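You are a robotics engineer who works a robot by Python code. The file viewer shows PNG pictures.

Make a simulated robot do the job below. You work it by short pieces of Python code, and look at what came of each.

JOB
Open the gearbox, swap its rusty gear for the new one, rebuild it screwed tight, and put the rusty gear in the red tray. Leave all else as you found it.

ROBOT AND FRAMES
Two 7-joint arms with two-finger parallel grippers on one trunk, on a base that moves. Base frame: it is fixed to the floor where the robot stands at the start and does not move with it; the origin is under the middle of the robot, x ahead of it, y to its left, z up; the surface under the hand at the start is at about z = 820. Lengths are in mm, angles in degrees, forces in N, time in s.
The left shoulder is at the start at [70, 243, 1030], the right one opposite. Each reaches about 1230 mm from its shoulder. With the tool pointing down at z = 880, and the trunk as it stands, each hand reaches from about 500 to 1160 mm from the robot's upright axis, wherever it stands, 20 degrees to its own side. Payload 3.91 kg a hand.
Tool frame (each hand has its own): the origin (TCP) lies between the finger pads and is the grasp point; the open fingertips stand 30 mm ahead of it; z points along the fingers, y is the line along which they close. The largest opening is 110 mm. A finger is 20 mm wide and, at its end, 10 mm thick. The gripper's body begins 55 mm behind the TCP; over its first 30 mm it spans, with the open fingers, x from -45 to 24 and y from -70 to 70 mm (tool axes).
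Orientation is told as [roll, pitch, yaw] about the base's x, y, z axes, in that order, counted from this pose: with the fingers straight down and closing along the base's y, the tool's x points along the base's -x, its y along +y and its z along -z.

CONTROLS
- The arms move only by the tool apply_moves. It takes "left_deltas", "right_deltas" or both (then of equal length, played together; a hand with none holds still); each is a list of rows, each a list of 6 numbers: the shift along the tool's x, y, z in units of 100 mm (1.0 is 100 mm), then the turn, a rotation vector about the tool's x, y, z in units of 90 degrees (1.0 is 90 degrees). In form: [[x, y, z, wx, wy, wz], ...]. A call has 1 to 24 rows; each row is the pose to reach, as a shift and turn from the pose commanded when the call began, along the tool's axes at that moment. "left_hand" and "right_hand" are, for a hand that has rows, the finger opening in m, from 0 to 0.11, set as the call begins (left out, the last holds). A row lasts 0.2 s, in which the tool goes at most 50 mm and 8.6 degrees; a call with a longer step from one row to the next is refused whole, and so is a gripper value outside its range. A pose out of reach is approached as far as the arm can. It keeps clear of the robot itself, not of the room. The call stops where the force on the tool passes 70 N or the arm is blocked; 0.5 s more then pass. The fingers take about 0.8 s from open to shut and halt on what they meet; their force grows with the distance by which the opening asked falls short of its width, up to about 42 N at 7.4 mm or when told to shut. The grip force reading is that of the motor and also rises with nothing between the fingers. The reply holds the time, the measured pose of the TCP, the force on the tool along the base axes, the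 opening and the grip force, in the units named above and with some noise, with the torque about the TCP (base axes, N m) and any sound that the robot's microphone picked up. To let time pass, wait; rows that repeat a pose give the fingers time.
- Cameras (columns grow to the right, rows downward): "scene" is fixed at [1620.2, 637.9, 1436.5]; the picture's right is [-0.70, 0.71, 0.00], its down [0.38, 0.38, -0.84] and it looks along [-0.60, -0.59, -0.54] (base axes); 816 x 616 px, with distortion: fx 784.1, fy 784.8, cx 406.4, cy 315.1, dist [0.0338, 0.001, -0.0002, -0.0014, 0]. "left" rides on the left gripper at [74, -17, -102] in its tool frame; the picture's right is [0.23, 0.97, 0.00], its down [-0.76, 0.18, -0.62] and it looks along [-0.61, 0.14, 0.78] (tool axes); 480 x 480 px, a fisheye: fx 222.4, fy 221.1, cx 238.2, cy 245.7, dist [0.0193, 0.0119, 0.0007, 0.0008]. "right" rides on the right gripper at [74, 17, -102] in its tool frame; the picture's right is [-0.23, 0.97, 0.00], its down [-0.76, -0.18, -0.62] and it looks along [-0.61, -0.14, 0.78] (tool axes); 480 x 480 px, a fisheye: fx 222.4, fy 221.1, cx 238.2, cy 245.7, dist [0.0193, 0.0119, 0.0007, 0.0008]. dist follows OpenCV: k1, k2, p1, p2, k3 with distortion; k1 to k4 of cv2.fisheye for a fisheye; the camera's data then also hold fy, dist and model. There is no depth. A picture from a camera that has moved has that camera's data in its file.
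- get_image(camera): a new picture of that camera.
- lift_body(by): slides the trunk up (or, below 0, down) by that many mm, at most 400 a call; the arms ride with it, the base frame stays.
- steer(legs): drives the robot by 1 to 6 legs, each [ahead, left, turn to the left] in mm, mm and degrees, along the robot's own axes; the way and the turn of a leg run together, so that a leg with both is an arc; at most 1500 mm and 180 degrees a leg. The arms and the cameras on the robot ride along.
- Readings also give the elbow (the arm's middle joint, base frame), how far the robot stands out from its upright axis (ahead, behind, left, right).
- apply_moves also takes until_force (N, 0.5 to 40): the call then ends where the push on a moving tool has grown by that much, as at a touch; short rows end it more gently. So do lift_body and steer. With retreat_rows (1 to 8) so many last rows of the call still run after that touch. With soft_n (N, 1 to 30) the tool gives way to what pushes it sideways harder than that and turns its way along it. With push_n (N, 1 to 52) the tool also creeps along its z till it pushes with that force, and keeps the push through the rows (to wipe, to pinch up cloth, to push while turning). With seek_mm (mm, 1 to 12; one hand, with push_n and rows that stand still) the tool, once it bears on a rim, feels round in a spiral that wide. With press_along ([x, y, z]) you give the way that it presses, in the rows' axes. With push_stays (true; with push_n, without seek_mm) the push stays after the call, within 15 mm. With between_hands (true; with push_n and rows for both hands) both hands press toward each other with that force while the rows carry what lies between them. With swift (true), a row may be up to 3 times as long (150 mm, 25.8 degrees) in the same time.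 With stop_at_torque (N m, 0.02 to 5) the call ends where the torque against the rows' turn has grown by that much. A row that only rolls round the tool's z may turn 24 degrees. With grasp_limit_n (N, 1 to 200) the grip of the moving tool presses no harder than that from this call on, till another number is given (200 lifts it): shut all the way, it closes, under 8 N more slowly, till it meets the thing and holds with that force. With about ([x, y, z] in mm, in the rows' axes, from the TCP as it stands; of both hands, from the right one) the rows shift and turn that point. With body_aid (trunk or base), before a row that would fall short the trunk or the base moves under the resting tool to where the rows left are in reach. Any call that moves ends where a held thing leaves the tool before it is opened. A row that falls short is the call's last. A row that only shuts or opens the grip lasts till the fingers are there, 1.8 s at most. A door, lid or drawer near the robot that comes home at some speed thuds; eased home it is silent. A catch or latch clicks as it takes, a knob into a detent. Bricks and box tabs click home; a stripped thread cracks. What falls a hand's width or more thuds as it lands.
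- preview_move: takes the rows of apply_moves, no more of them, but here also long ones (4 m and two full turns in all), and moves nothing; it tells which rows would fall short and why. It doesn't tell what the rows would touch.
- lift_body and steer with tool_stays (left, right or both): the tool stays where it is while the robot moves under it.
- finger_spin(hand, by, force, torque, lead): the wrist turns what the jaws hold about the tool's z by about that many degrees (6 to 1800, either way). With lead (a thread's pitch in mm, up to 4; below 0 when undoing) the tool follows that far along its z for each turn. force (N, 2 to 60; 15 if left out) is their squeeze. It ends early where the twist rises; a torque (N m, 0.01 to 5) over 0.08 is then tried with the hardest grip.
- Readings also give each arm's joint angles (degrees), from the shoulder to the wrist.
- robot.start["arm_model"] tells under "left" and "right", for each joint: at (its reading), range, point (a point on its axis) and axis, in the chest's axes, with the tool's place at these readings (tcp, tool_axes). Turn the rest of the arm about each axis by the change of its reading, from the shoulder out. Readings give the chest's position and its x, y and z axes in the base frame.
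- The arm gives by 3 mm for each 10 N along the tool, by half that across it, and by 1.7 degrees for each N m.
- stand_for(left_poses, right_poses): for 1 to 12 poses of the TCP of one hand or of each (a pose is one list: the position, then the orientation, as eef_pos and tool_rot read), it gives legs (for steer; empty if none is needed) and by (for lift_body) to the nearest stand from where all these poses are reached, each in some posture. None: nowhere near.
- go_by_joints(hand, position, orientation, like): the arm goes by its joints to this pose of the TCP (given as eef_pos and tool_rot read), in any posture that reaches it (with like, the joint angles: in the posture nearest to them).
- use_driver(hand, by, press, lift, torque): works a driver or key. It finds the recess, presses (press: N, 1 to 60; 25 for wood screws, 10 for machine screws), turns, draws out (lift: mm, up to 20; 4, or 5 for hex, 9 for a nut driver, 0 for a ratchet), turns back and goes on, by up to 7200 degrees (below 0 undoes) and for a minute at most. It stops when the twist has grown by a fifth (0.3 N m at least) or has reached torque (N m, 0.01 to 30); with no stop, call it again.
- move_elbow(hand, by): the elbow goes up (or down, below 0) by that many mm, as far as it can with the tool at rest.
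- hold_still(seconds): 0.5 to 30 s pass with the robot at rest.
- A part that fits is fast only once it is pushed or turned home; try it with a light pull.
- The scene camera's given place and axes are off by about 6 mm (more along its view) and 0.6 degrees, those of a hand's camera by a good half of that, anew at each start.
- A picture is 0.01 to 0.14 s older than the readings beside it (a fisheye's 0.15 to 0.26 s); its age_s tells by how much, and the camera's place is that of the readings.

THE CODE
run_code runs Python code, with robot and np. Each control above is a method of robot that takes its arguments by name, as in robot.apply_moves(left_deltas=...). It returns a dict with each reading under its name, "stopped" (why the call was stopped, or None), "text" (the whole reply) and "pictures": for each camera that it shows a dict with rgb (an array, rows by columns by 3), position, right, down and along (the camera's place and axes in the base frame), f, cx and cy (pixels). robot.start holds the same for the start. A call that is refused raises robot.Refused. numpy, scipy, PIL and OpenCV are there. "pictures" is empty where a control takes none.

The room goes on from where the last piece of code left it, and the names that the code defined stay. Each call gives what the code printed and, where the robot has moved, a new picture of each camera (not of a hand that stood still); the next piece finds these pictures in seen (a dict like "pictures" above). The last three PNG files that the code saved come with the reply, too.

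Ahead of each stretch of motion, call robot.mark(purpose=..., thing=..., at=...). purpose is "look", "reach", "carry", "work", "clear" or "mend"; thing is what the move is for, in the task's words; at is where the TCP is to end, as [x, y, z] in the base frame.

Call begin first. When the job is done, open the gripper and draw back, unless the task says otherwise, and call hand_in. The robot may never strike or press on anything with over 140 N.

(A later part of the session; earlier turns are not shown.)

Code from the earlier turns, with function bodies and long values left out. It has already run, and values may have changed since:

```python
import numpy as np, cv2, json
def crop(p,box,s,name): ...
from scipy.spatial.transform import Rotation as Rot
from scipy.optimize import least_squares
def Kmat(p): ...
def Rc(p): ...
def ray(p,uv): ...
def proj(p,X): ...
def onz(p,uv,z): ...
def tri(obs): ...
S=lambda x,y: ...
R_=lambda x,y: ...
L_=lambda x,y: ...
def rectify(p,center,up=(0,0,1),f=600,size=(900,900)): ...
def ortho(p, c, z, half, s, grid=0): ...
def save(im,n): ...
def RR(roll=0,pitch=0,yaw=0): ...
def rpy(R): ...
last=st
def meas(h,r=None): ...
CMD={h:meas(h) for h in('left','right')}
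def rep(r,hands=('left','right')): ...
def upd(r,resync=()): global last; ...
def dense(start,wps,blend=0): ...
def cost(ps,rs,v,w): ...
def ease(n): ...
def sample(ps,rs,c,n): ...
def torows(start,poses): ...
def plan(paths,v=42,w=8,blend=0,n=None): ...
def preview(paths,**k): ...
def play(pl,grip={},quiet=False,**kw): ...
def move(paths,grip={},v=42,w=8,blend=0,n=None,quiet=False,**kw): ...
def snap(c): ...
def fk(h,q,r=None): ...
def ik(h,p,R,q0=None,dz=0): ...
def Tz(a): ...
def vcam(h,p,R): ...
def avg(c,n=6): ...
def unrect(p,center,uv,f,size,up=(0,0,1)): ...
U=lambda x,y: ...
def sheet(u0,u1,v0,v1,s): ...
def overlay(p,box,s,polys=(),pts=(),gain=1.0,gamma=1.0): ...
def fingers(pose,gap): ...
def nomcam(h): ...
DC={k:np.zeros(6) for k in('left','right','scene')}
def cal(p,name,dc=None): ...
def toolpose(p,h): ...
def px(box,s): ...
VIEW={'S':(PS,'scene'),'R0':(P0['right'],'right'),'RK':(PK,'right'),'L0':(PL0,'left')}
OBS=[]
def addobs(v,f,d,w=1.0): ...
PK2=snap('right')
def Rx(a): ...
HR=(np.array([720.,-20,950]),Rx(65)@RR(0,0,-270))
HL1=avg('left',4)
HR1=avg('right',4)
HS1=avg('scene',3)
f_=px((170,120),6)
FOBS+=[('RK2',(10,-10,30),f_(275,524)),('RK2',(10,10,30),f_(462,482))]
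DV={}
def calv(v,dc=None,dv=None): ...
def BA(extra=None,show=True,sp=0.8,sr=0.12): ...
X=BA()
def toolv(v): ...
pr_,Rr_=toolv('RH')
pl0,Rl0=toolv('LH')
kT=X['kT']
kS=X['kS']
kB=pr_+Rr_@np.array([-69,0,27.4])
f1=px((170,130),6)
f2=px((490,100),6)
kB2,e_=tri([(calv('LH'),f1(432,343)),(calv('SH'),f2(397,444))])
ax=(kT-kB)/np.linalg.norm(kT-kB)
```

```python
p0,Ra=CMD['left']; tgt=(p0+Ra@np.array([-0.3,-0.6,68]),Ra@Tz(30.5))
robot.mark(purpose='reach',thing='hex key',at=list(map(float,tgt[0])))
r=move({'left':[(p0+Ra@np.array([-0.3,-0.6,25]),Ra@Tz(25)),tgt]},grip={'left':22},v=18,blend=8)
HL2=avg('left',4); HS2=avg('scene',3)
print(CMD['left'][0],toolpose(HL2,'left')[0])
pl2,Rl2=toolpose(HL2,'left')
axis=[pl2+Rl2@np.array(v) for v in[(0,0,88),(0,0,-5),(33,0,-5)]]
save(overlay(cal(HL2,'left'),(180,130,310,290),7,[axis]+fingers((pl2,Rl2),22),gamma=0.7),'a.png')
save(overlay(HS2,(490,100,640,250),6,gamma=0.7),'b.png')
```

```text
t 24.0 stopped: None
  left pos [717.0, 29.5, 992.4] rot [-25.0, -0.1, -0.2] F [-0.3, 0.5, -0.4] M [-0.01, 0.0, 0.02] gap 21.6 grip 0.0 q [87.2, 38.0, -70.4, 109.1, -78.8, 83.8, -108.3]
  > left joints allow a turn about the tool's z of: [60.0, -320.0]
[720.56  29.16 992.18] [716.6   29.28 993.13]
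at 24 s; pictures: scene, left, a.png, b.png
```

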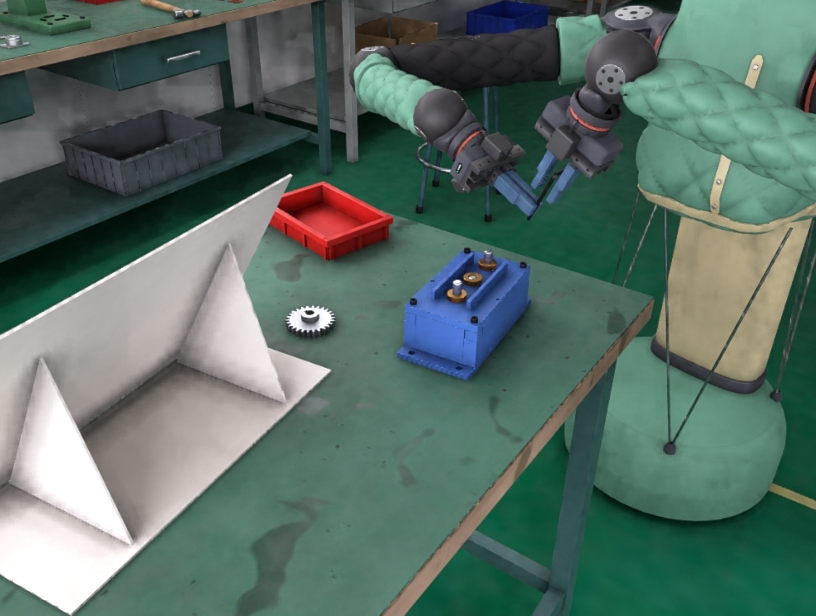

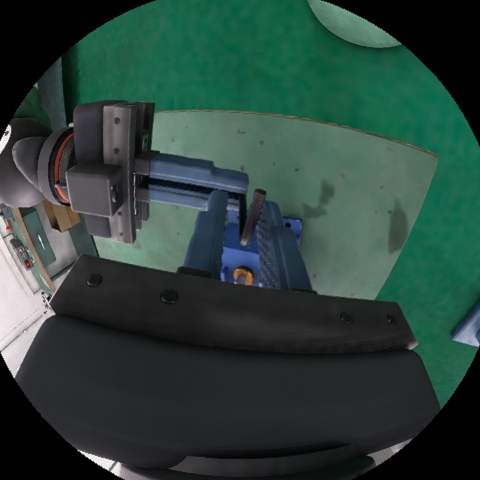

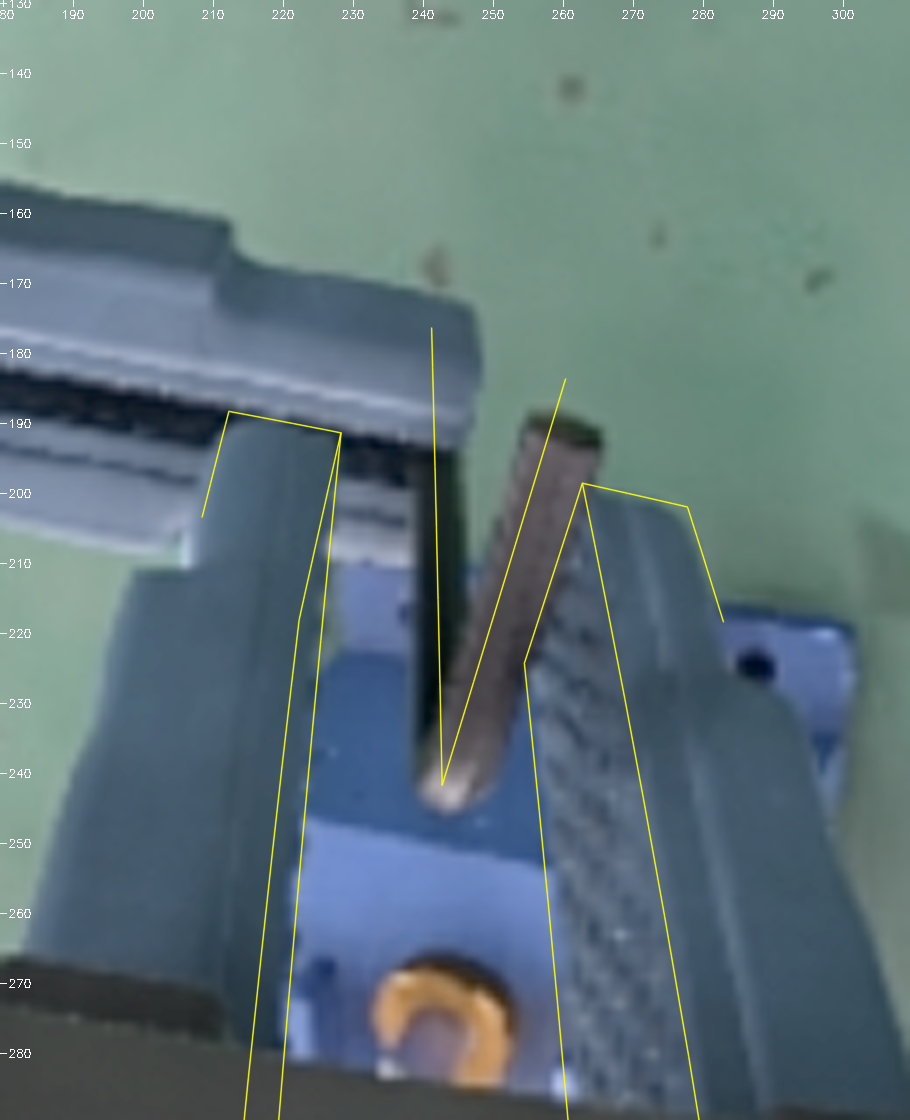

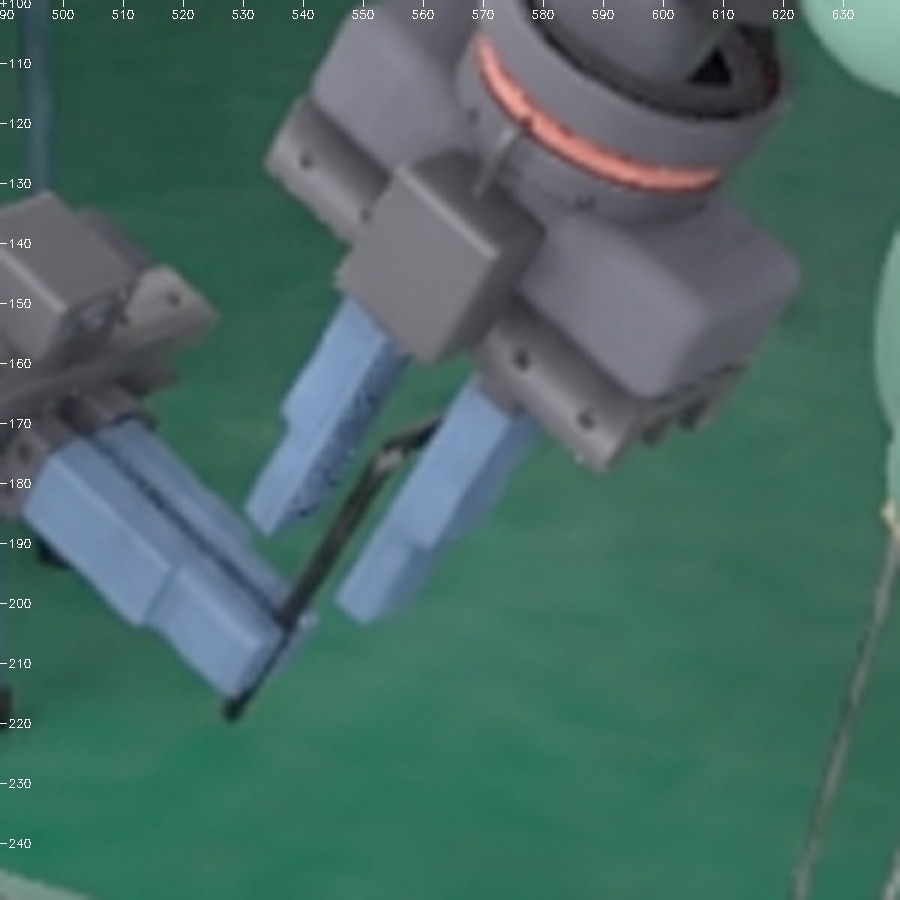

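```python
p0,Ra=CMD['left']; HANDL=(p0+Ra@np.array([-0.7,0.6,0]),Ra)
r=play({'left':[HANDL]*4},grip={'left':0})
print(meas('right'))
ok=r['left_finger_gap']>2 and r['left_grasp_force']>30
if ok:
    robot.mark(purpose='clear',thing='hex key',at=[880,-235,985])
    r=play({'right':[HR]*2},grip={'right':30},quiet=True)
    RW=(np.array([880.,-235,985]),RR(0,0,-164))
    wp=[(HR[0]-HR[1][:,2]*45,HR[1]),(np.array([780.,-170,985]),Rx(30)@RR(0,0,-225)),RW]
    pr=plan({'right':wp},blend=25)['right']; n=len(pr)
    pl_=plan({'left':[((830.6+2,-28.8,1006),RR(0,0,0))]},v=25)['left']; print(n,len(pl_))
    PLN={'right':pr,'left':[CMD['left']]*(n-len(pl_))+pl_}
    pv=robot.preview_move(**{h+'_deltas':torows(CMD[h],PLN[h]) for h in PLN})['text']; print(pv)
    if 'every row' in pv:
        robot.mark(purpose='carry',thing='hex key to the near right screw',at=[831,-29,1006])
        r=play(PLN)
        L1=avg('left',4); R1=avg('right',4); S1=avg('scene',3)
        print(toolpose(L1,'left')[0],rpy(toolpose(L1,'left')[1]))
        pl2,Rl2=toolpose(L1,'left'); axis=[pl2+Rl2@np.array(v) for v in[(0,0,88),(0,0,-5),(33,0,-5)]]
        save(overlay(cal(L1,'left'),(190,130,300,260),9,[axis],[X['sNR']],gamma=0.7),'a.png')
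        save(overlay(cal(S1,'scene'),(420,170,540,290),8,[axis],[X['sNR']],gamma=0.7),'b.png')
```

```text
t 25.4 stopped: None
  left pos [716.6, 29.3, 991.5] rot [-24.9, 0.0, -0.3] F [-1.1, 0.9, 0.8] M [0.01, 0.07, 0.0] gap 4.2 grip 42.4 q [87.2, 38.0, -70.4, 109.0, -78.8, 83.9, -108.4]
  > left joints allow a turn about the tool's z of: [60.0, -320.0]
(array([719.3, -19.9, 950. ]), array([[ 0.  , -1.  ,  0.  ],
       [-0.42, -0.  ,  0.91],
       [-0.91, -0.  , -0.42]]))
18 7
every row is in reach
t 31.0 stopped: None
  right pos [879.4, -234.9, 983.6] rot [-0.4, 0.0, -164.0] F [-0.5, 0.3, 0.5] M [0.01, -0.01, 0.02] gap 30.2 grip 0.0 q [96.3, 40.3, -82.7, 86.2, -86.0, 101.1, 30.6]
  left pos [829.6, -29.5, 1007.3] rot [0.1, 0.0, 0.0] F [-0.4, -0.7, -0.6] M [-0.01, 0.02, 0.01] gap 4.2 grip 42.0 q [96.9, 21.1, -80.5, 85.9, -84.9, 102.1, -114.1]
  > left joints allow a turn about the tool's z of: [50.0, -290.0]
  > right joints allow a turn about the tool's z of: [140.0, -200.0]
[ 828.41  -29.57 1006.8 ] [ 0.02  0.01 -0.09]
at 31 s; pictures: scene, right, left, a.png, b.png
```

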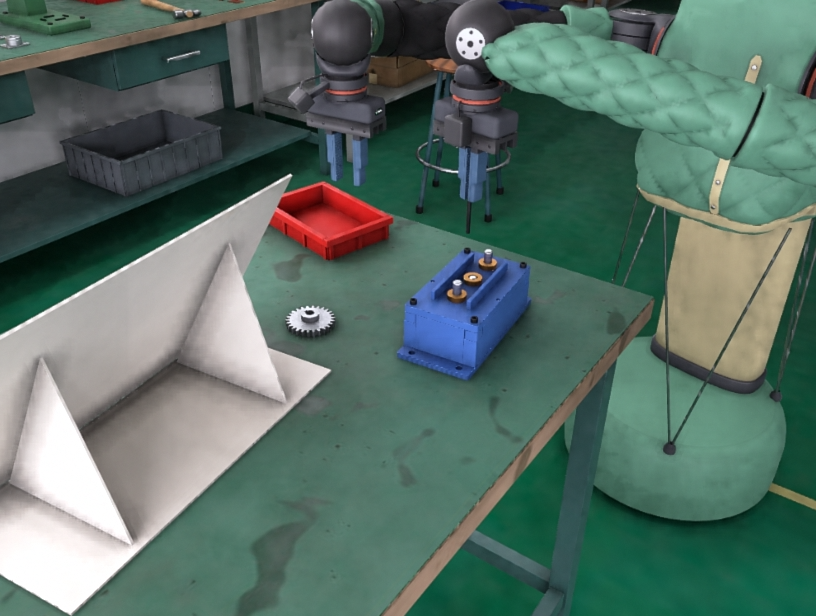

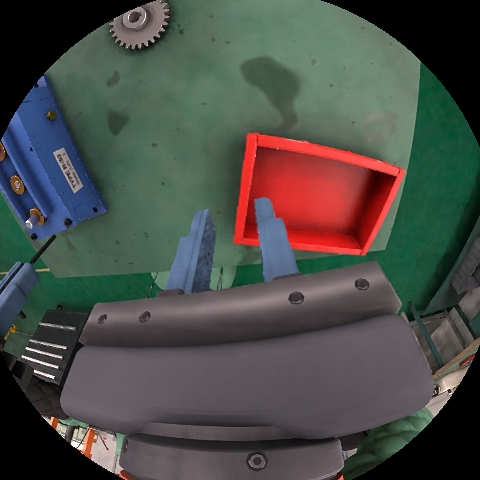

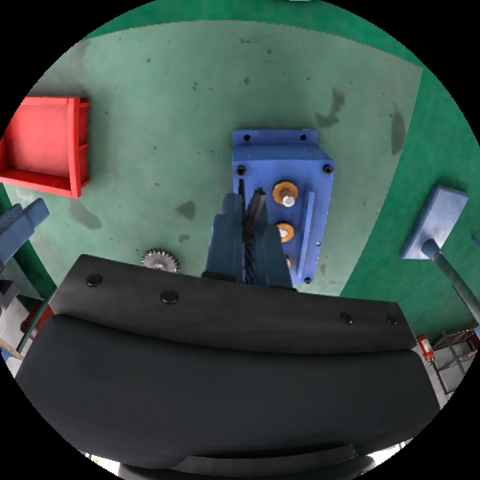

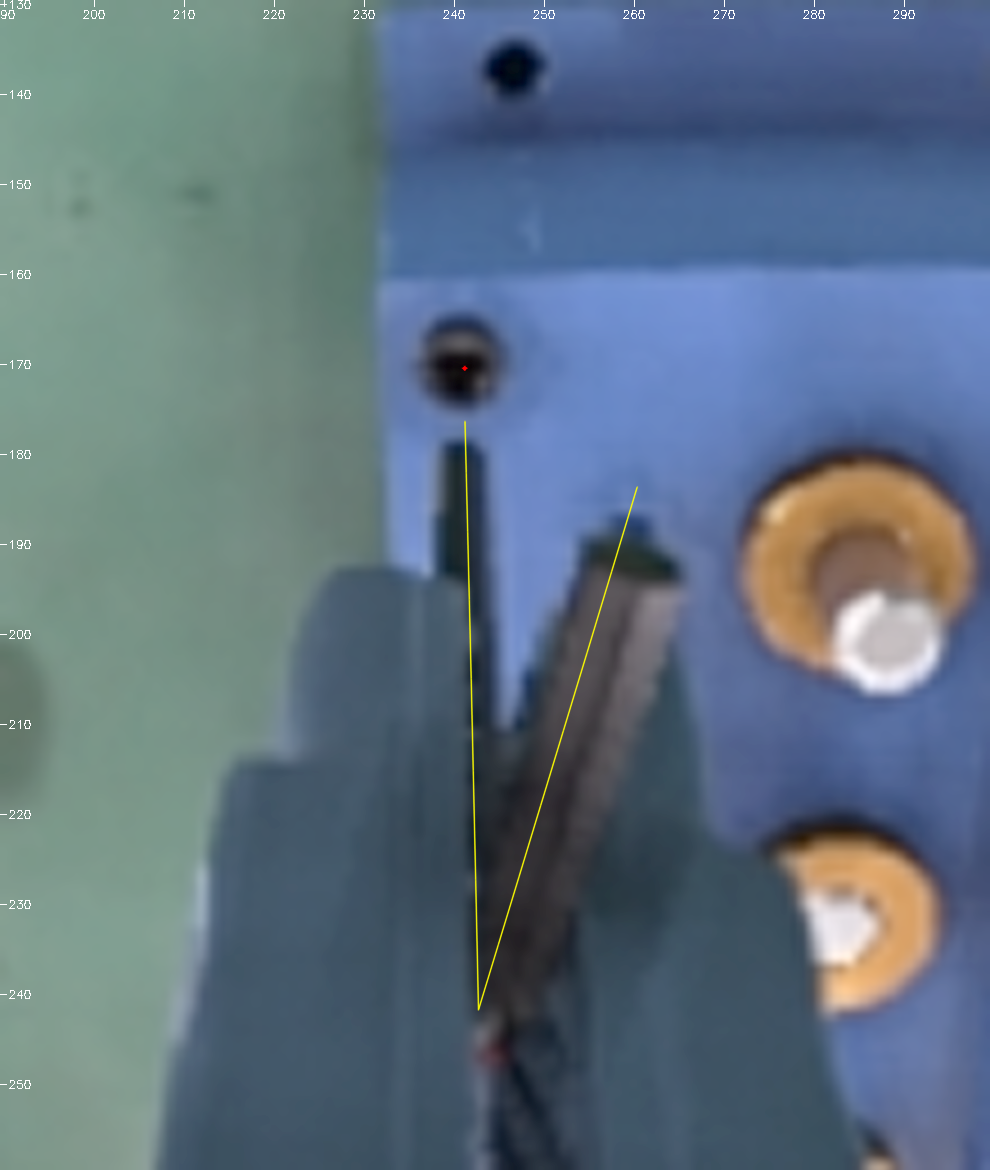

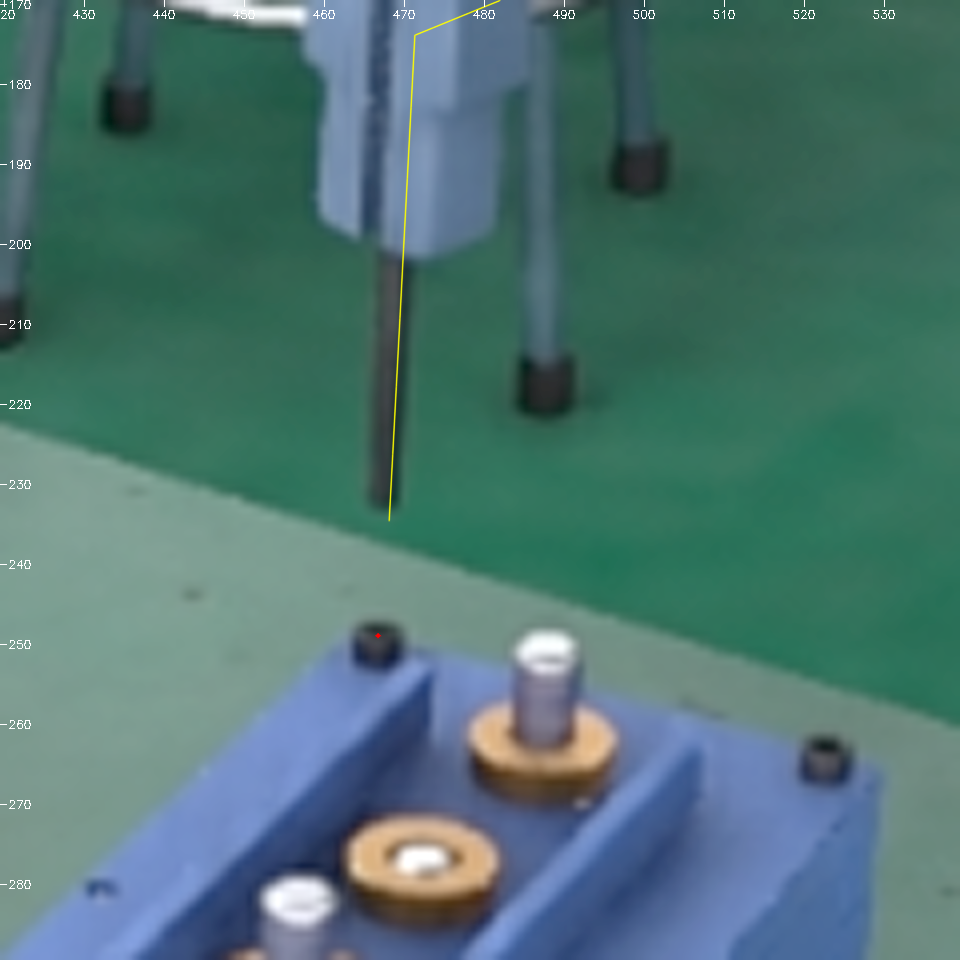

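```python
save(overlay(R1,(0,150,120,290),8,gamma=0.7),'a.png')
save(overlay(L1,(225,120,345,295),7,gamma=0.7),'b.png')
save(overlay(S1,(395,215,545,385),7,gamma=0.7),'c.png')
```

```text
at 31 s; pictures: a.png, b.png, c.png
```

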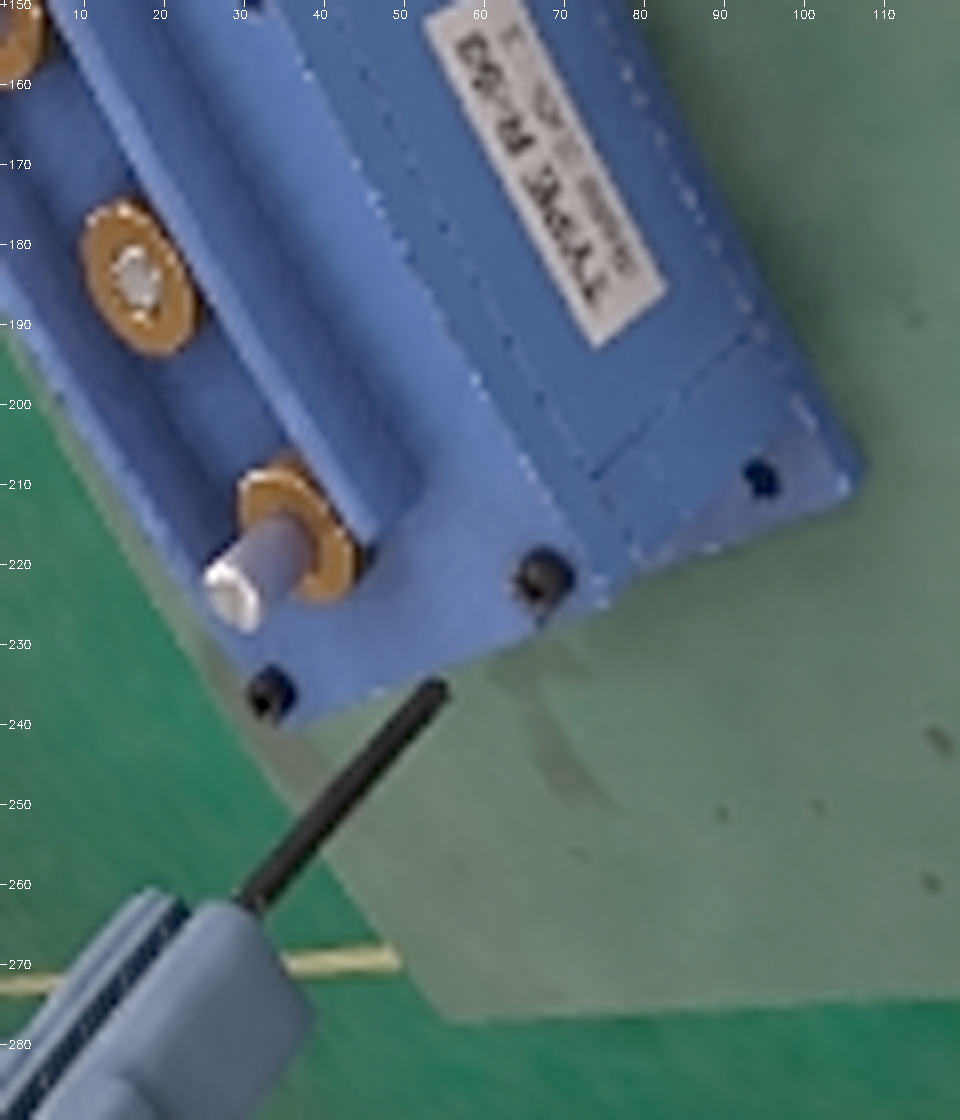

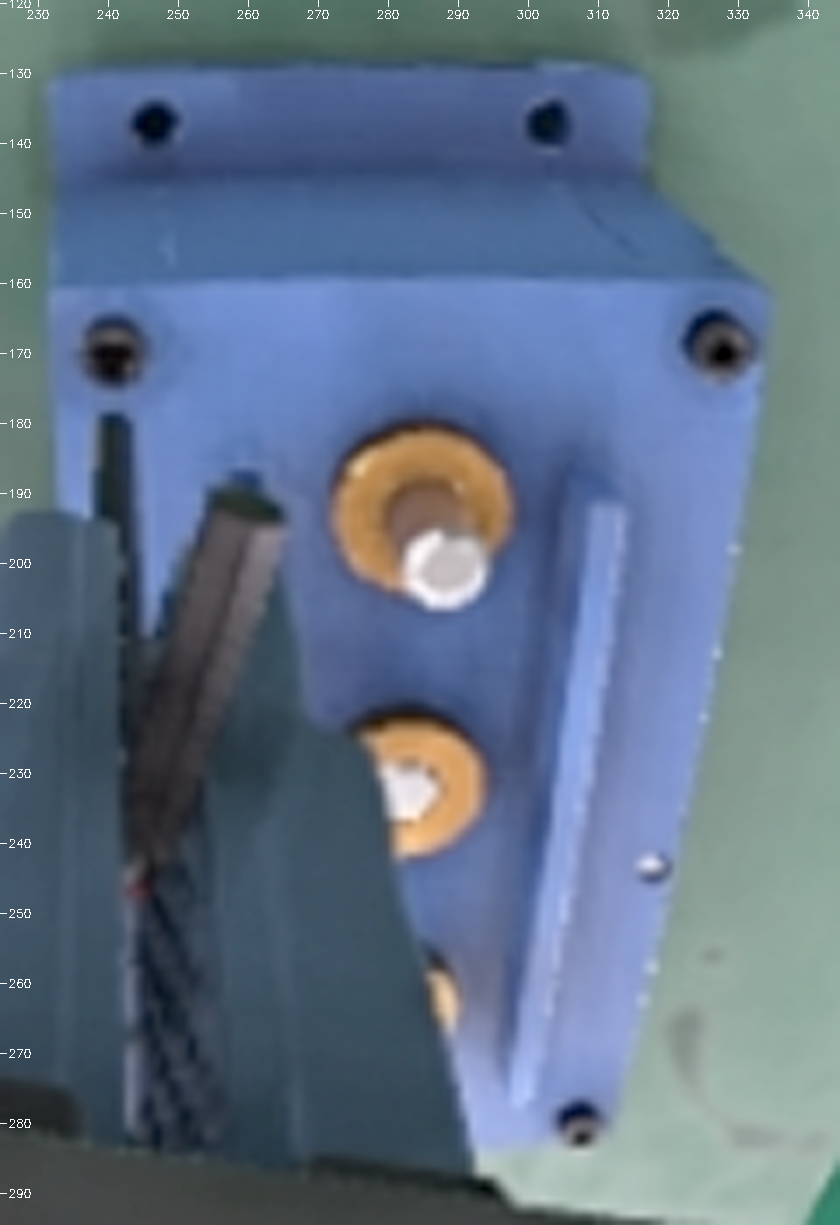

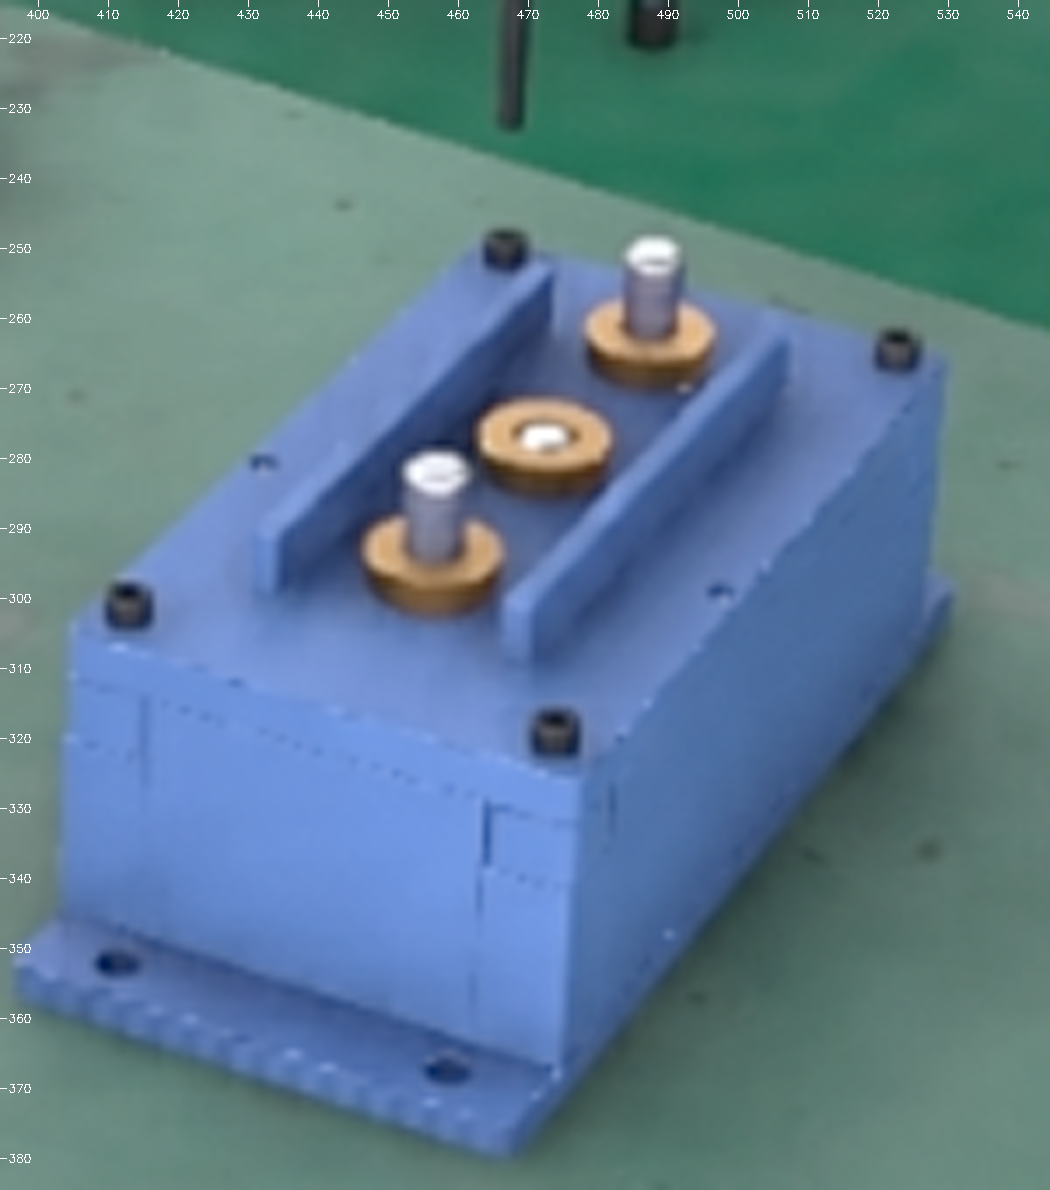

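```python
VIEW.update(L1=(L1,'left'),R1=(R1,'right'),S1=(S1,'scene'))
addobs('R1',px((0,150),8),dict(sNR=(535,587),sNL=(264,699),shN=(232,598),shM=(138,280),fNR=(762,480),tip1=(438,687)))
addobs('L1',px((225,120),7),dict(sNR=(113,354),sNL=(722,352),shN=(446,568),shM=(408,790),fNR=(156,124),fNL=(549,123),dL=(654,868),sFL=(581,1129),tip1=(114,428)))
addobs('S1',px((395,215),7),dict(tip1=(511,122),sNR=(506,241),sNL=(898,342),sFR=(128,597),sFL=(555,724),shN=(653,257),shM=(543,437),shF=(437,473),dR=(263,463),dL=(721,592)))
X=BA()
p1,R1_=toolv('L1'); print('tip in tool',R1_.T@(X['tip1']-p1),'offset screw-tip',X['sNR']-X['tip1'])
for a,b in(('sNR','sNL'),('sFR','sFL'),('sNR','sFR'),('sNL','sFL'),('shN','shF')): d=X[b]-X[a]; print(a,b,np.linalg.norm(d),np.degrees(np.arctan2(d[1],d[0])))
```

```text
left [-2.13  0.67  8.89 -0.29 -0.28  0.17] sd [0.53 0.54 0.65 0.18 0.16 0.13]
right [ 2.92 -1.61 -2.39  0.16  0.11  0.14] sd [0.43 0.42 0.56 0.13 0.12 0.11]
scene [-0.59 -3.62 17.27  0.15 -0.23 -0.62] sd [3.53 4.1  4.95 0.21 0.19 0.22]
 view R0 [-0.56  0.33 -0.08 -0.02  0.01  0.13]
 view RK [ 0.38  0.07 -0.15  0.02 -0.04 -0.  ]
 view L0 [-0.44 -0.68  0.65 -0.13  0.06 -0.03]
 view LH [ 1.    2.74 -0.02  0.19 -0.05  0.01]
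 view RH [-0.09 -1.63 -1.35 -0.05  0.03 -0.07]
 view RK2 [ 0.02 -0.14  0.3  -0.03 -0.02 -0.05]
 view L1 [-0.13  0.1   0.24  0.01  0.03  0.04]
 view R1 [ 0.    0.11  0.14 -0.    0.01 -0.02]
dL [900.13  87.24 891.55] sd [0.71 0.75 0.75] []
dR [927.49  -5.76 891.31] sd [0.74 0.68 0.72] []
fNL [790.18  41.06 827.51] sd [0.46 0.5  0.76] []
fNR [809.65 -25.7  827.53] sd [0.45 0.49 0.71] [('LH', [0.6, 0.9])]
kS [686.33  33.32 998.56] sd [0.68 0.76 1.11] []
kT [719.43  -5.75 915.18] sd [0.59 1.02 0.68] []
ktip [716.6   31.65 822.48] sd [0.55 0.74 1.19] []
sFL [963.01 100.2  896.16] sd [0.88 0.89 0.81] []
sFR [987.29  16.12 896.21] sd [0.96 0.96 0.89] []
sNL [806.49  54.98 896.26] sd [0.48 0.49 0.63] []
sNR [830.56 -29.04 896.23] sd [0.45 0.48 0.61] []
shF [937.99  47.61 916.04] sd [0.86 0.84 0.73] []
shM [889.84  33.5  898.81] sd [0.57 0.61 0.69] [('L0', [0.7, 0.3])]
shN [842.4   20.07 915.9 ] sd [0.49 0.5  0.61] []
tip1 [830.74 -29.16 923.06] sd [0.52 0.53 0.72] []
fingers [ 0.8 -0.5 -1.1  0.1  1.4  1.2  0.6 -0.7 -1.4 -0.1  0.7 -0.2 -0.3  0.6  0.8 -0.8  0.2 -0.4  0.4 -1.6 -1.   0.3  1.4  0.9 -1.4 -1.1 -0.8  1.6  0.7
 -0.1 -1.6  0.7] cost 56.21658635425909
tip in tool [-2.5   0.27 83.98] offset screw-tip [ -0.18   0.12 -26.82]
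sNR sNL 87.39454841507663 105.9826571646364
sFR sFL 87.52366435622005 106.1058897769258
sNR sFR 163.1032633577295 16.07096394836954
sNL sFL 162.91529675209082 16.11640091200576
shN shF 99.47217512806141 16.075295288870667
at 31 s; pictures: none, as the robot has not moved
```

```python
TIP=np.array([-2.5,0.27,84.0])
robot.mark(purpose='work',thing='near right cover screw',at=[828,-29,977])
p0,Ra=CMD['left']
r=move({'left':[(p0+[-0.2,0.1,-21],Ra)]},v=12)
L2=avg('left',3); print(toolpose(L2,'left')[0])
r=upd(robot.use_driver(hand='left',by=-180,press=10,lift=5,torque=1.5),resync=['left']); rep(r,['left'])
L3=avg('left',3); S3=avg('scene',3); print(toolpose(L3,'left')[0],rpy(toolpose(L3,'left')[1]))
save(np.hstack([overlay(L2,(210,150,280,230),8,gamma=0.7),overlay(L3,(210,150,280,230),8,gamma=0.7)]),'a.png')
save(overlay(cal(S3,'scene'),(395,195,545,385),6,pts=[X[k] for k in('sNR','sNL','sFR','sFL')],gamma=0.7),'b.png')
```

```text
t 32.0 stopped: None
  left pos [829.9, -28.6, 987.1] rot [0.0, 0.0, 0.0] F [0.7, 0.6, -1.0] M [0.01, 0.03, -0.02] gap 4.2 grip 42.2 q [96.1, 21.4, -81.7, 86.6, -85.5, 100.5, -114.0]
  > left joints allow a turn about the tool's z of: [50.0, -290.0]
[829.27 -30.2  985.92]
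t 57.2 stopped: None
  left pos [830.9, -28.7, 979.7] rot [-0.4, 1.7, -118.8] F [0.2, 0.6, 0.5] M [-0.02, 0.0, 0.03] gap 4.2 grip 42.3 q [99.8, 21.3, -87.8, 86.4, -82.9, 97.3, 126.6]
  > turned: -179.0
[830.73 -28.36 979.71] [  -0.38    1.56 -119.03]
at 57 s; pictures: scene, left, a.png, b.png
```

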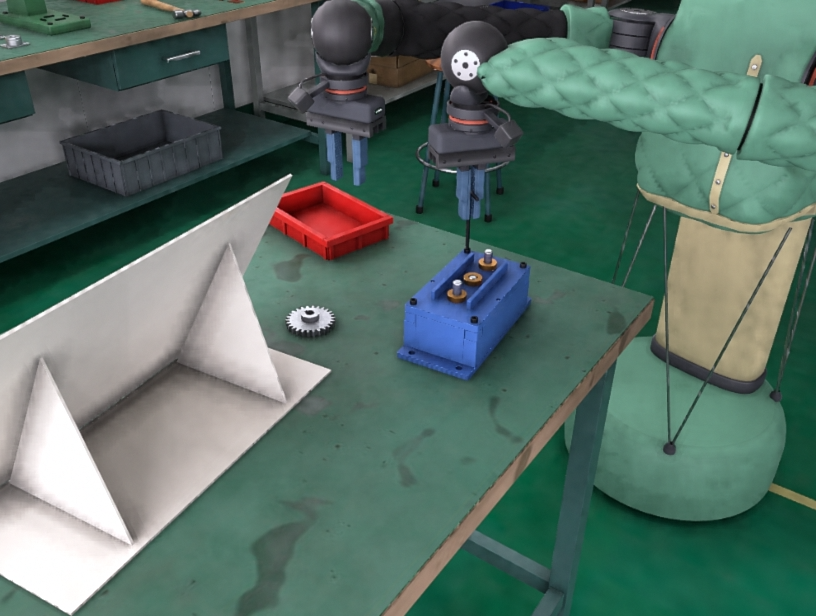

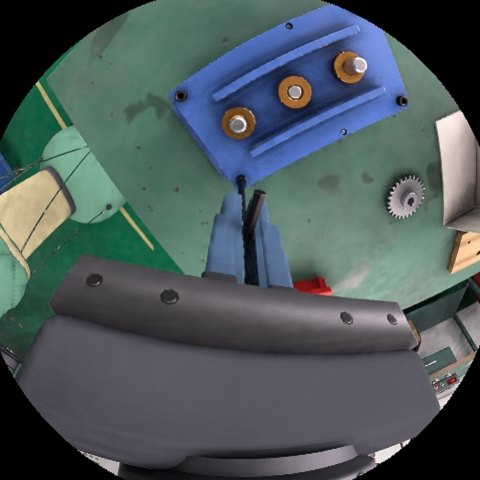

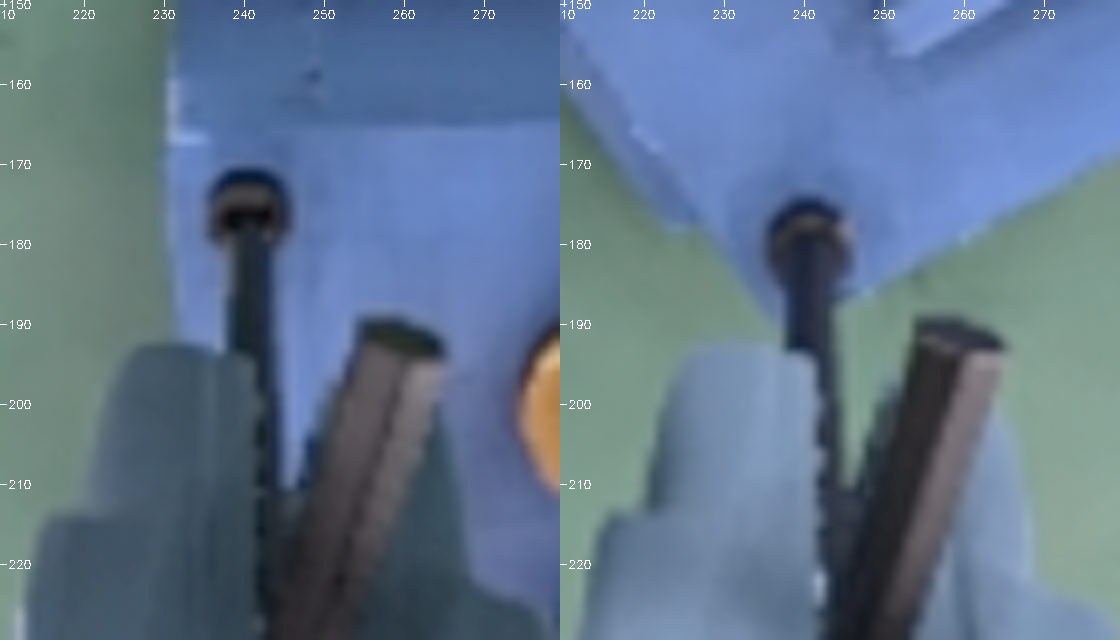

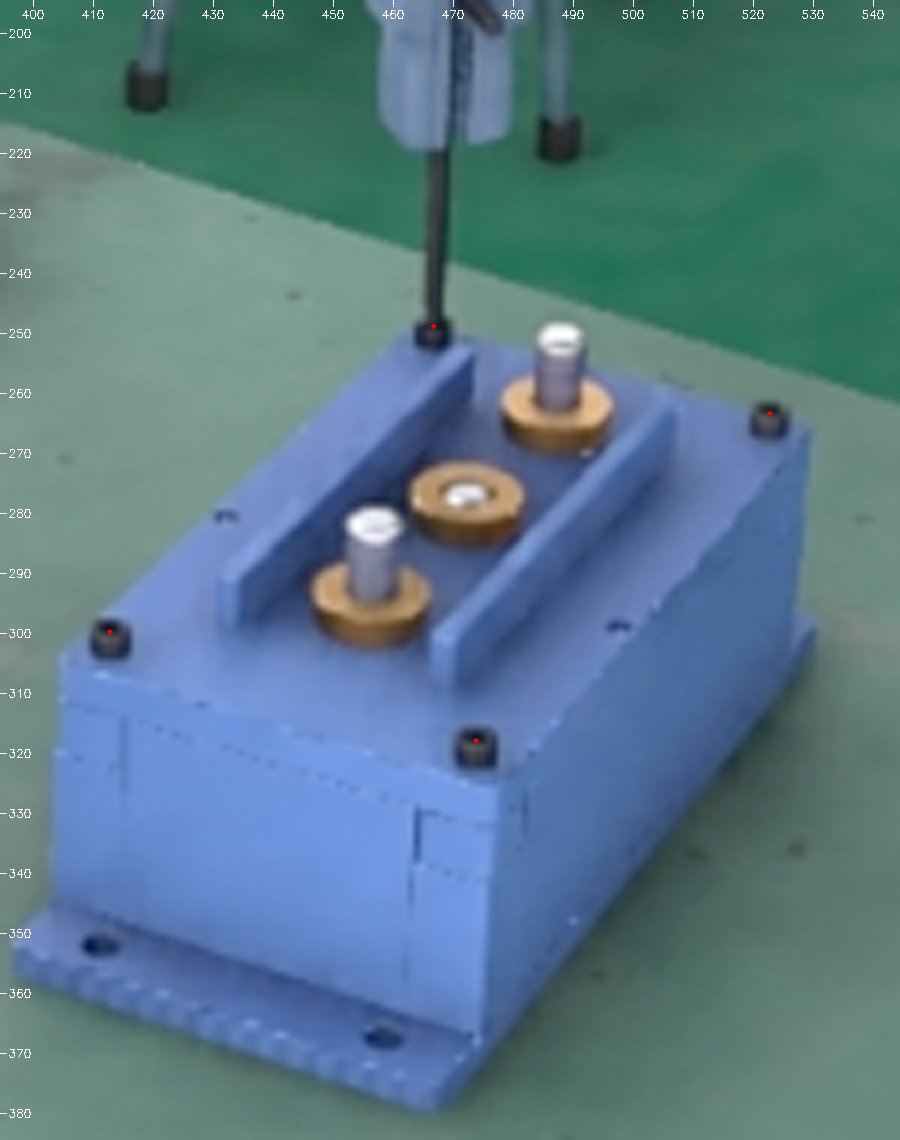

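```python
R3=avg('right',6); S3=avg('scene',6)
print(R1['position'],R3['position'])
print(last['text'])
save(np.vstack([np.hstack([overlay(R1,(50,205,85,240),16,gamma=0.6),overlay(R3,(50,205,85,240),16,gamma=0.6)]),np.hstack([overlay(S1,(450,232,485,267),16,gamma=0.6),overlay(S3,(450,232,485,267),16,gamma=0.6)])]),'a.png')
L3=avg('left',6)
save(overlay(L3,(160,0,440,250),4,gamma=0.7),'b.png')
```

```text
[ 954.2 -232.8 1085.5] [ 953.8 -232.5 1085.9]
time_s: 57.2
left_eef_pos: [830.9, -28.7, 979.7]
left_tool_rot: [-0.4, 1.7, -118.8]
left_wrist_force: [0.2, 0.6, 0.5]
left_moment: [-0.02, 0.0, 0.03]
left_finger_gap: 4.2
left_grasp_force: 42.3
left_joint angles: [99.8, 21.3, -87.8, 86.4, -82.9, 97.3, 126.6]
left_elbow: [581.2, 400.2, 1118.7]
right_eef_pos: [878.7, -235.9, 984.7]
right_tool_rot: [-0.4, 0.0, -164.0]
right_wrist_force: [0.9, 0.3, -0.5]
right_moment: [0.02, 0.03, 0.02]
right_finger_gap: 30.2
right_grasp_force: 0.1
right_joint angles: [96.3, 40.3, -82.7, 86.1, -86.1, 101.1, 30.6]
right_elbow: [502.5, -563.6, 1083.3]
trunk travel left (down, up): [-475.0, 465.0]
robot x, y, heading: [0.8, 0.8, 0.2]
stands out: [980.0, 270.0, 483.0, 655.0]
chest position: [12.0, -2.2, 1029.4]
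chest axes: [[0.9999, 0.0, -0.0115], [0.0, 1.0, 0.0017], [0.0115, -0.0017, 0.9999]]
turned: -179.0
at 57 s; pictures: a.png, b.png
```

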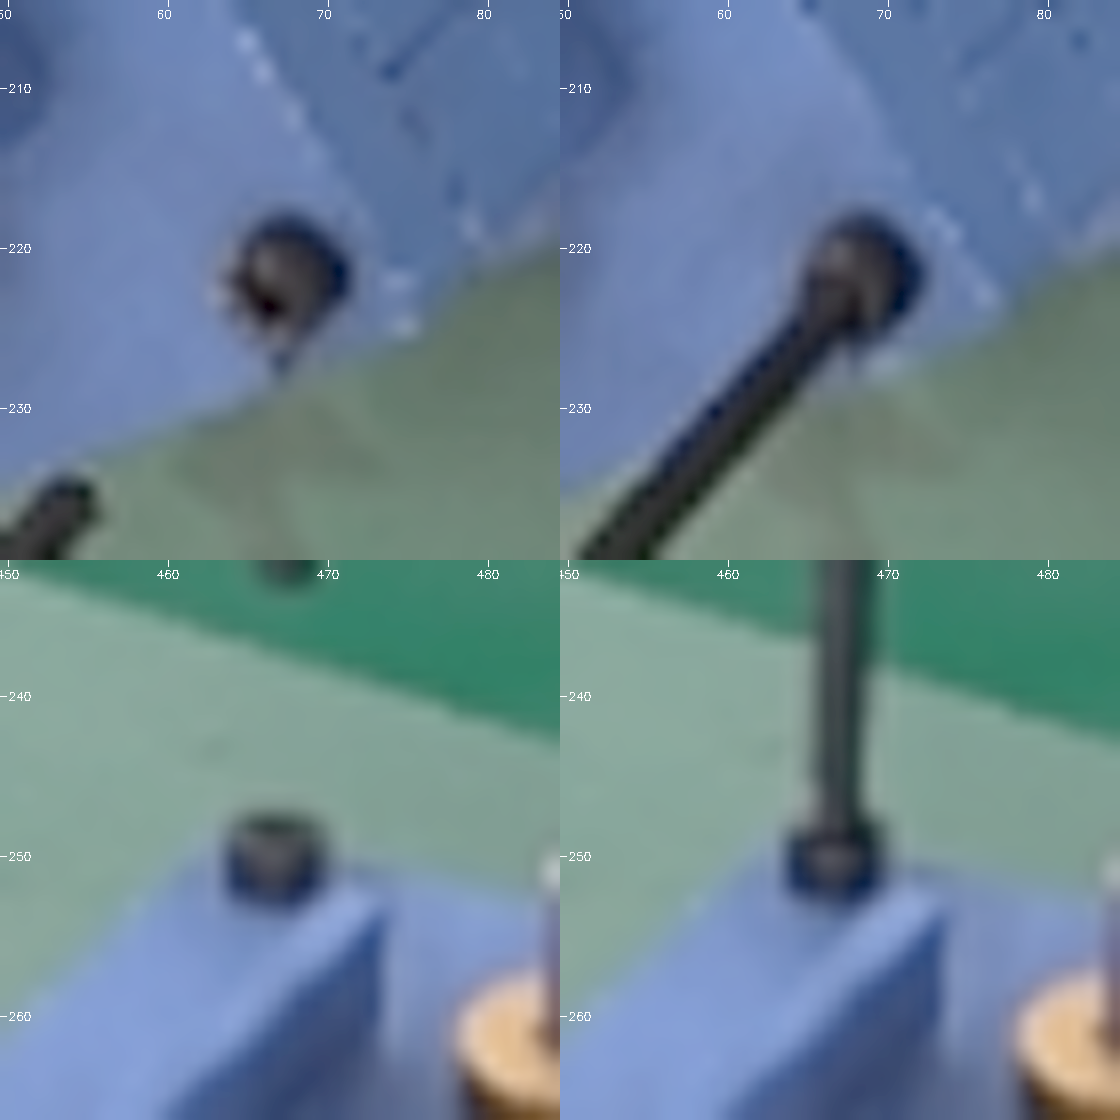

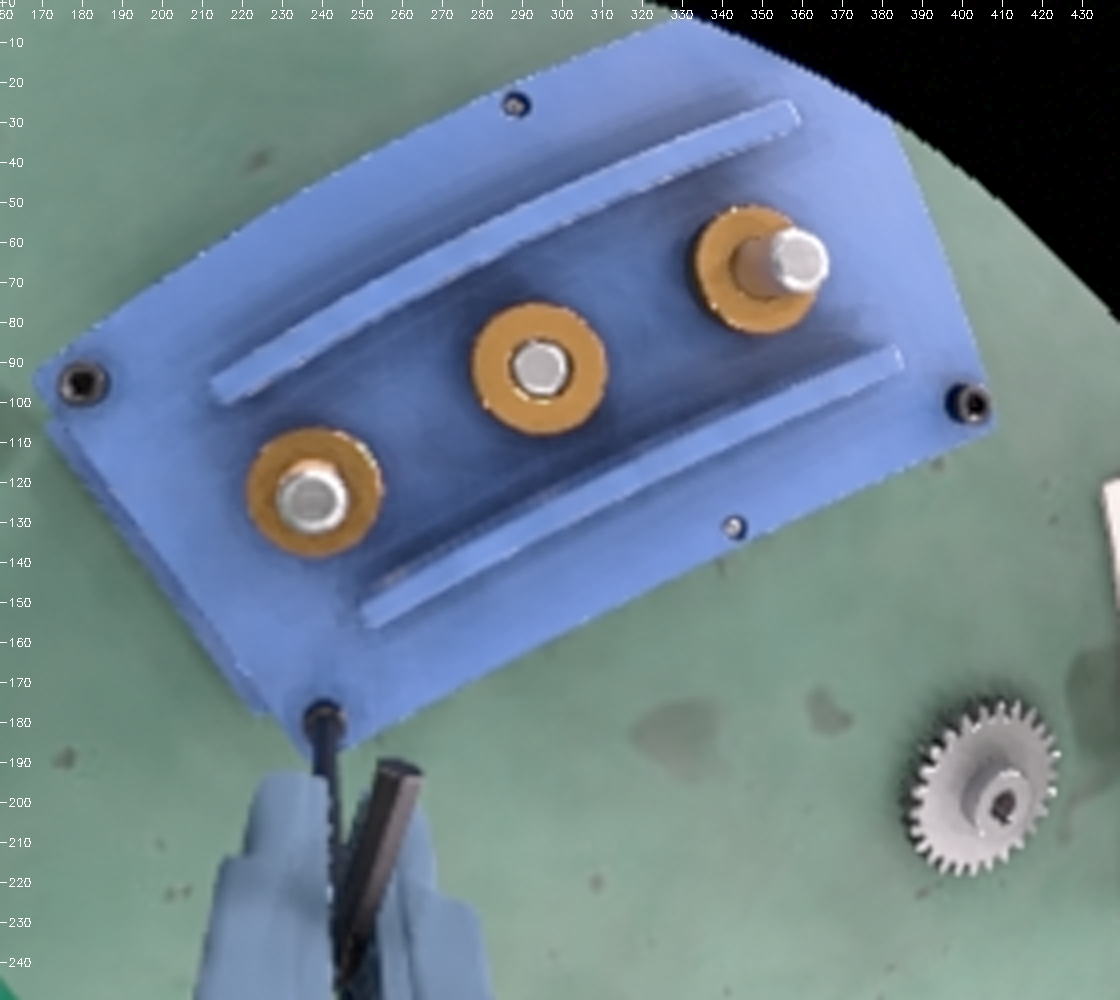

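```python
def tippos(r=None):
    p,R=meas('left',r); return p+R@TIP
def upright(dz=0):
    p,R=CMD['left']; t=p+R@TIP; Rn=RR(0,0,rpy(R)[2]); return (t+[0,0,dz]-Rn@TIP,Rn)
print('tip',tippos())
r=play({'left':[upright()]},quiet=True); print('tip',tippos(),r['left_wrist_force'])
r=upd(robot.use_driver(hand='left',by=-3000,press=10,lift=5,torque=1.5),resync=['left']); rep(r,['left']); print('tip',tippos())
R3=avg('right',3); S3=avg('scene',3); L3=avg('left',3)
save(np.hstack([overlay(R3,(40,200,85,245),10,gamma=0.6),overlay(S3,(445,222,490,267),10,gamma=0.6),overlay(L3,(220,155,265,200),10,gamma=0.6)]),'a.png')
```

```text
tip [830.62 -28.55 895.66]
tip [830.85 -28.48 894.91] [0.0, 0.3, 0.0]
t 108.3 stopped: None
  left pos [829.8, -29.6, 986.2] rot [-0.3, 1.9, -111.6] F [0.6, -0.3, -0.7] M [0.01, -0.03, -0.01] gap 4.2 grip 41.6 q [96.7, 20.9, -82.7, 86.3, -85.9, 101.1, 134.4]
  > turned: -101.0
tip [829.75 -29.27 902.16]
at 108 s; pictures: scene, left, a.png
```

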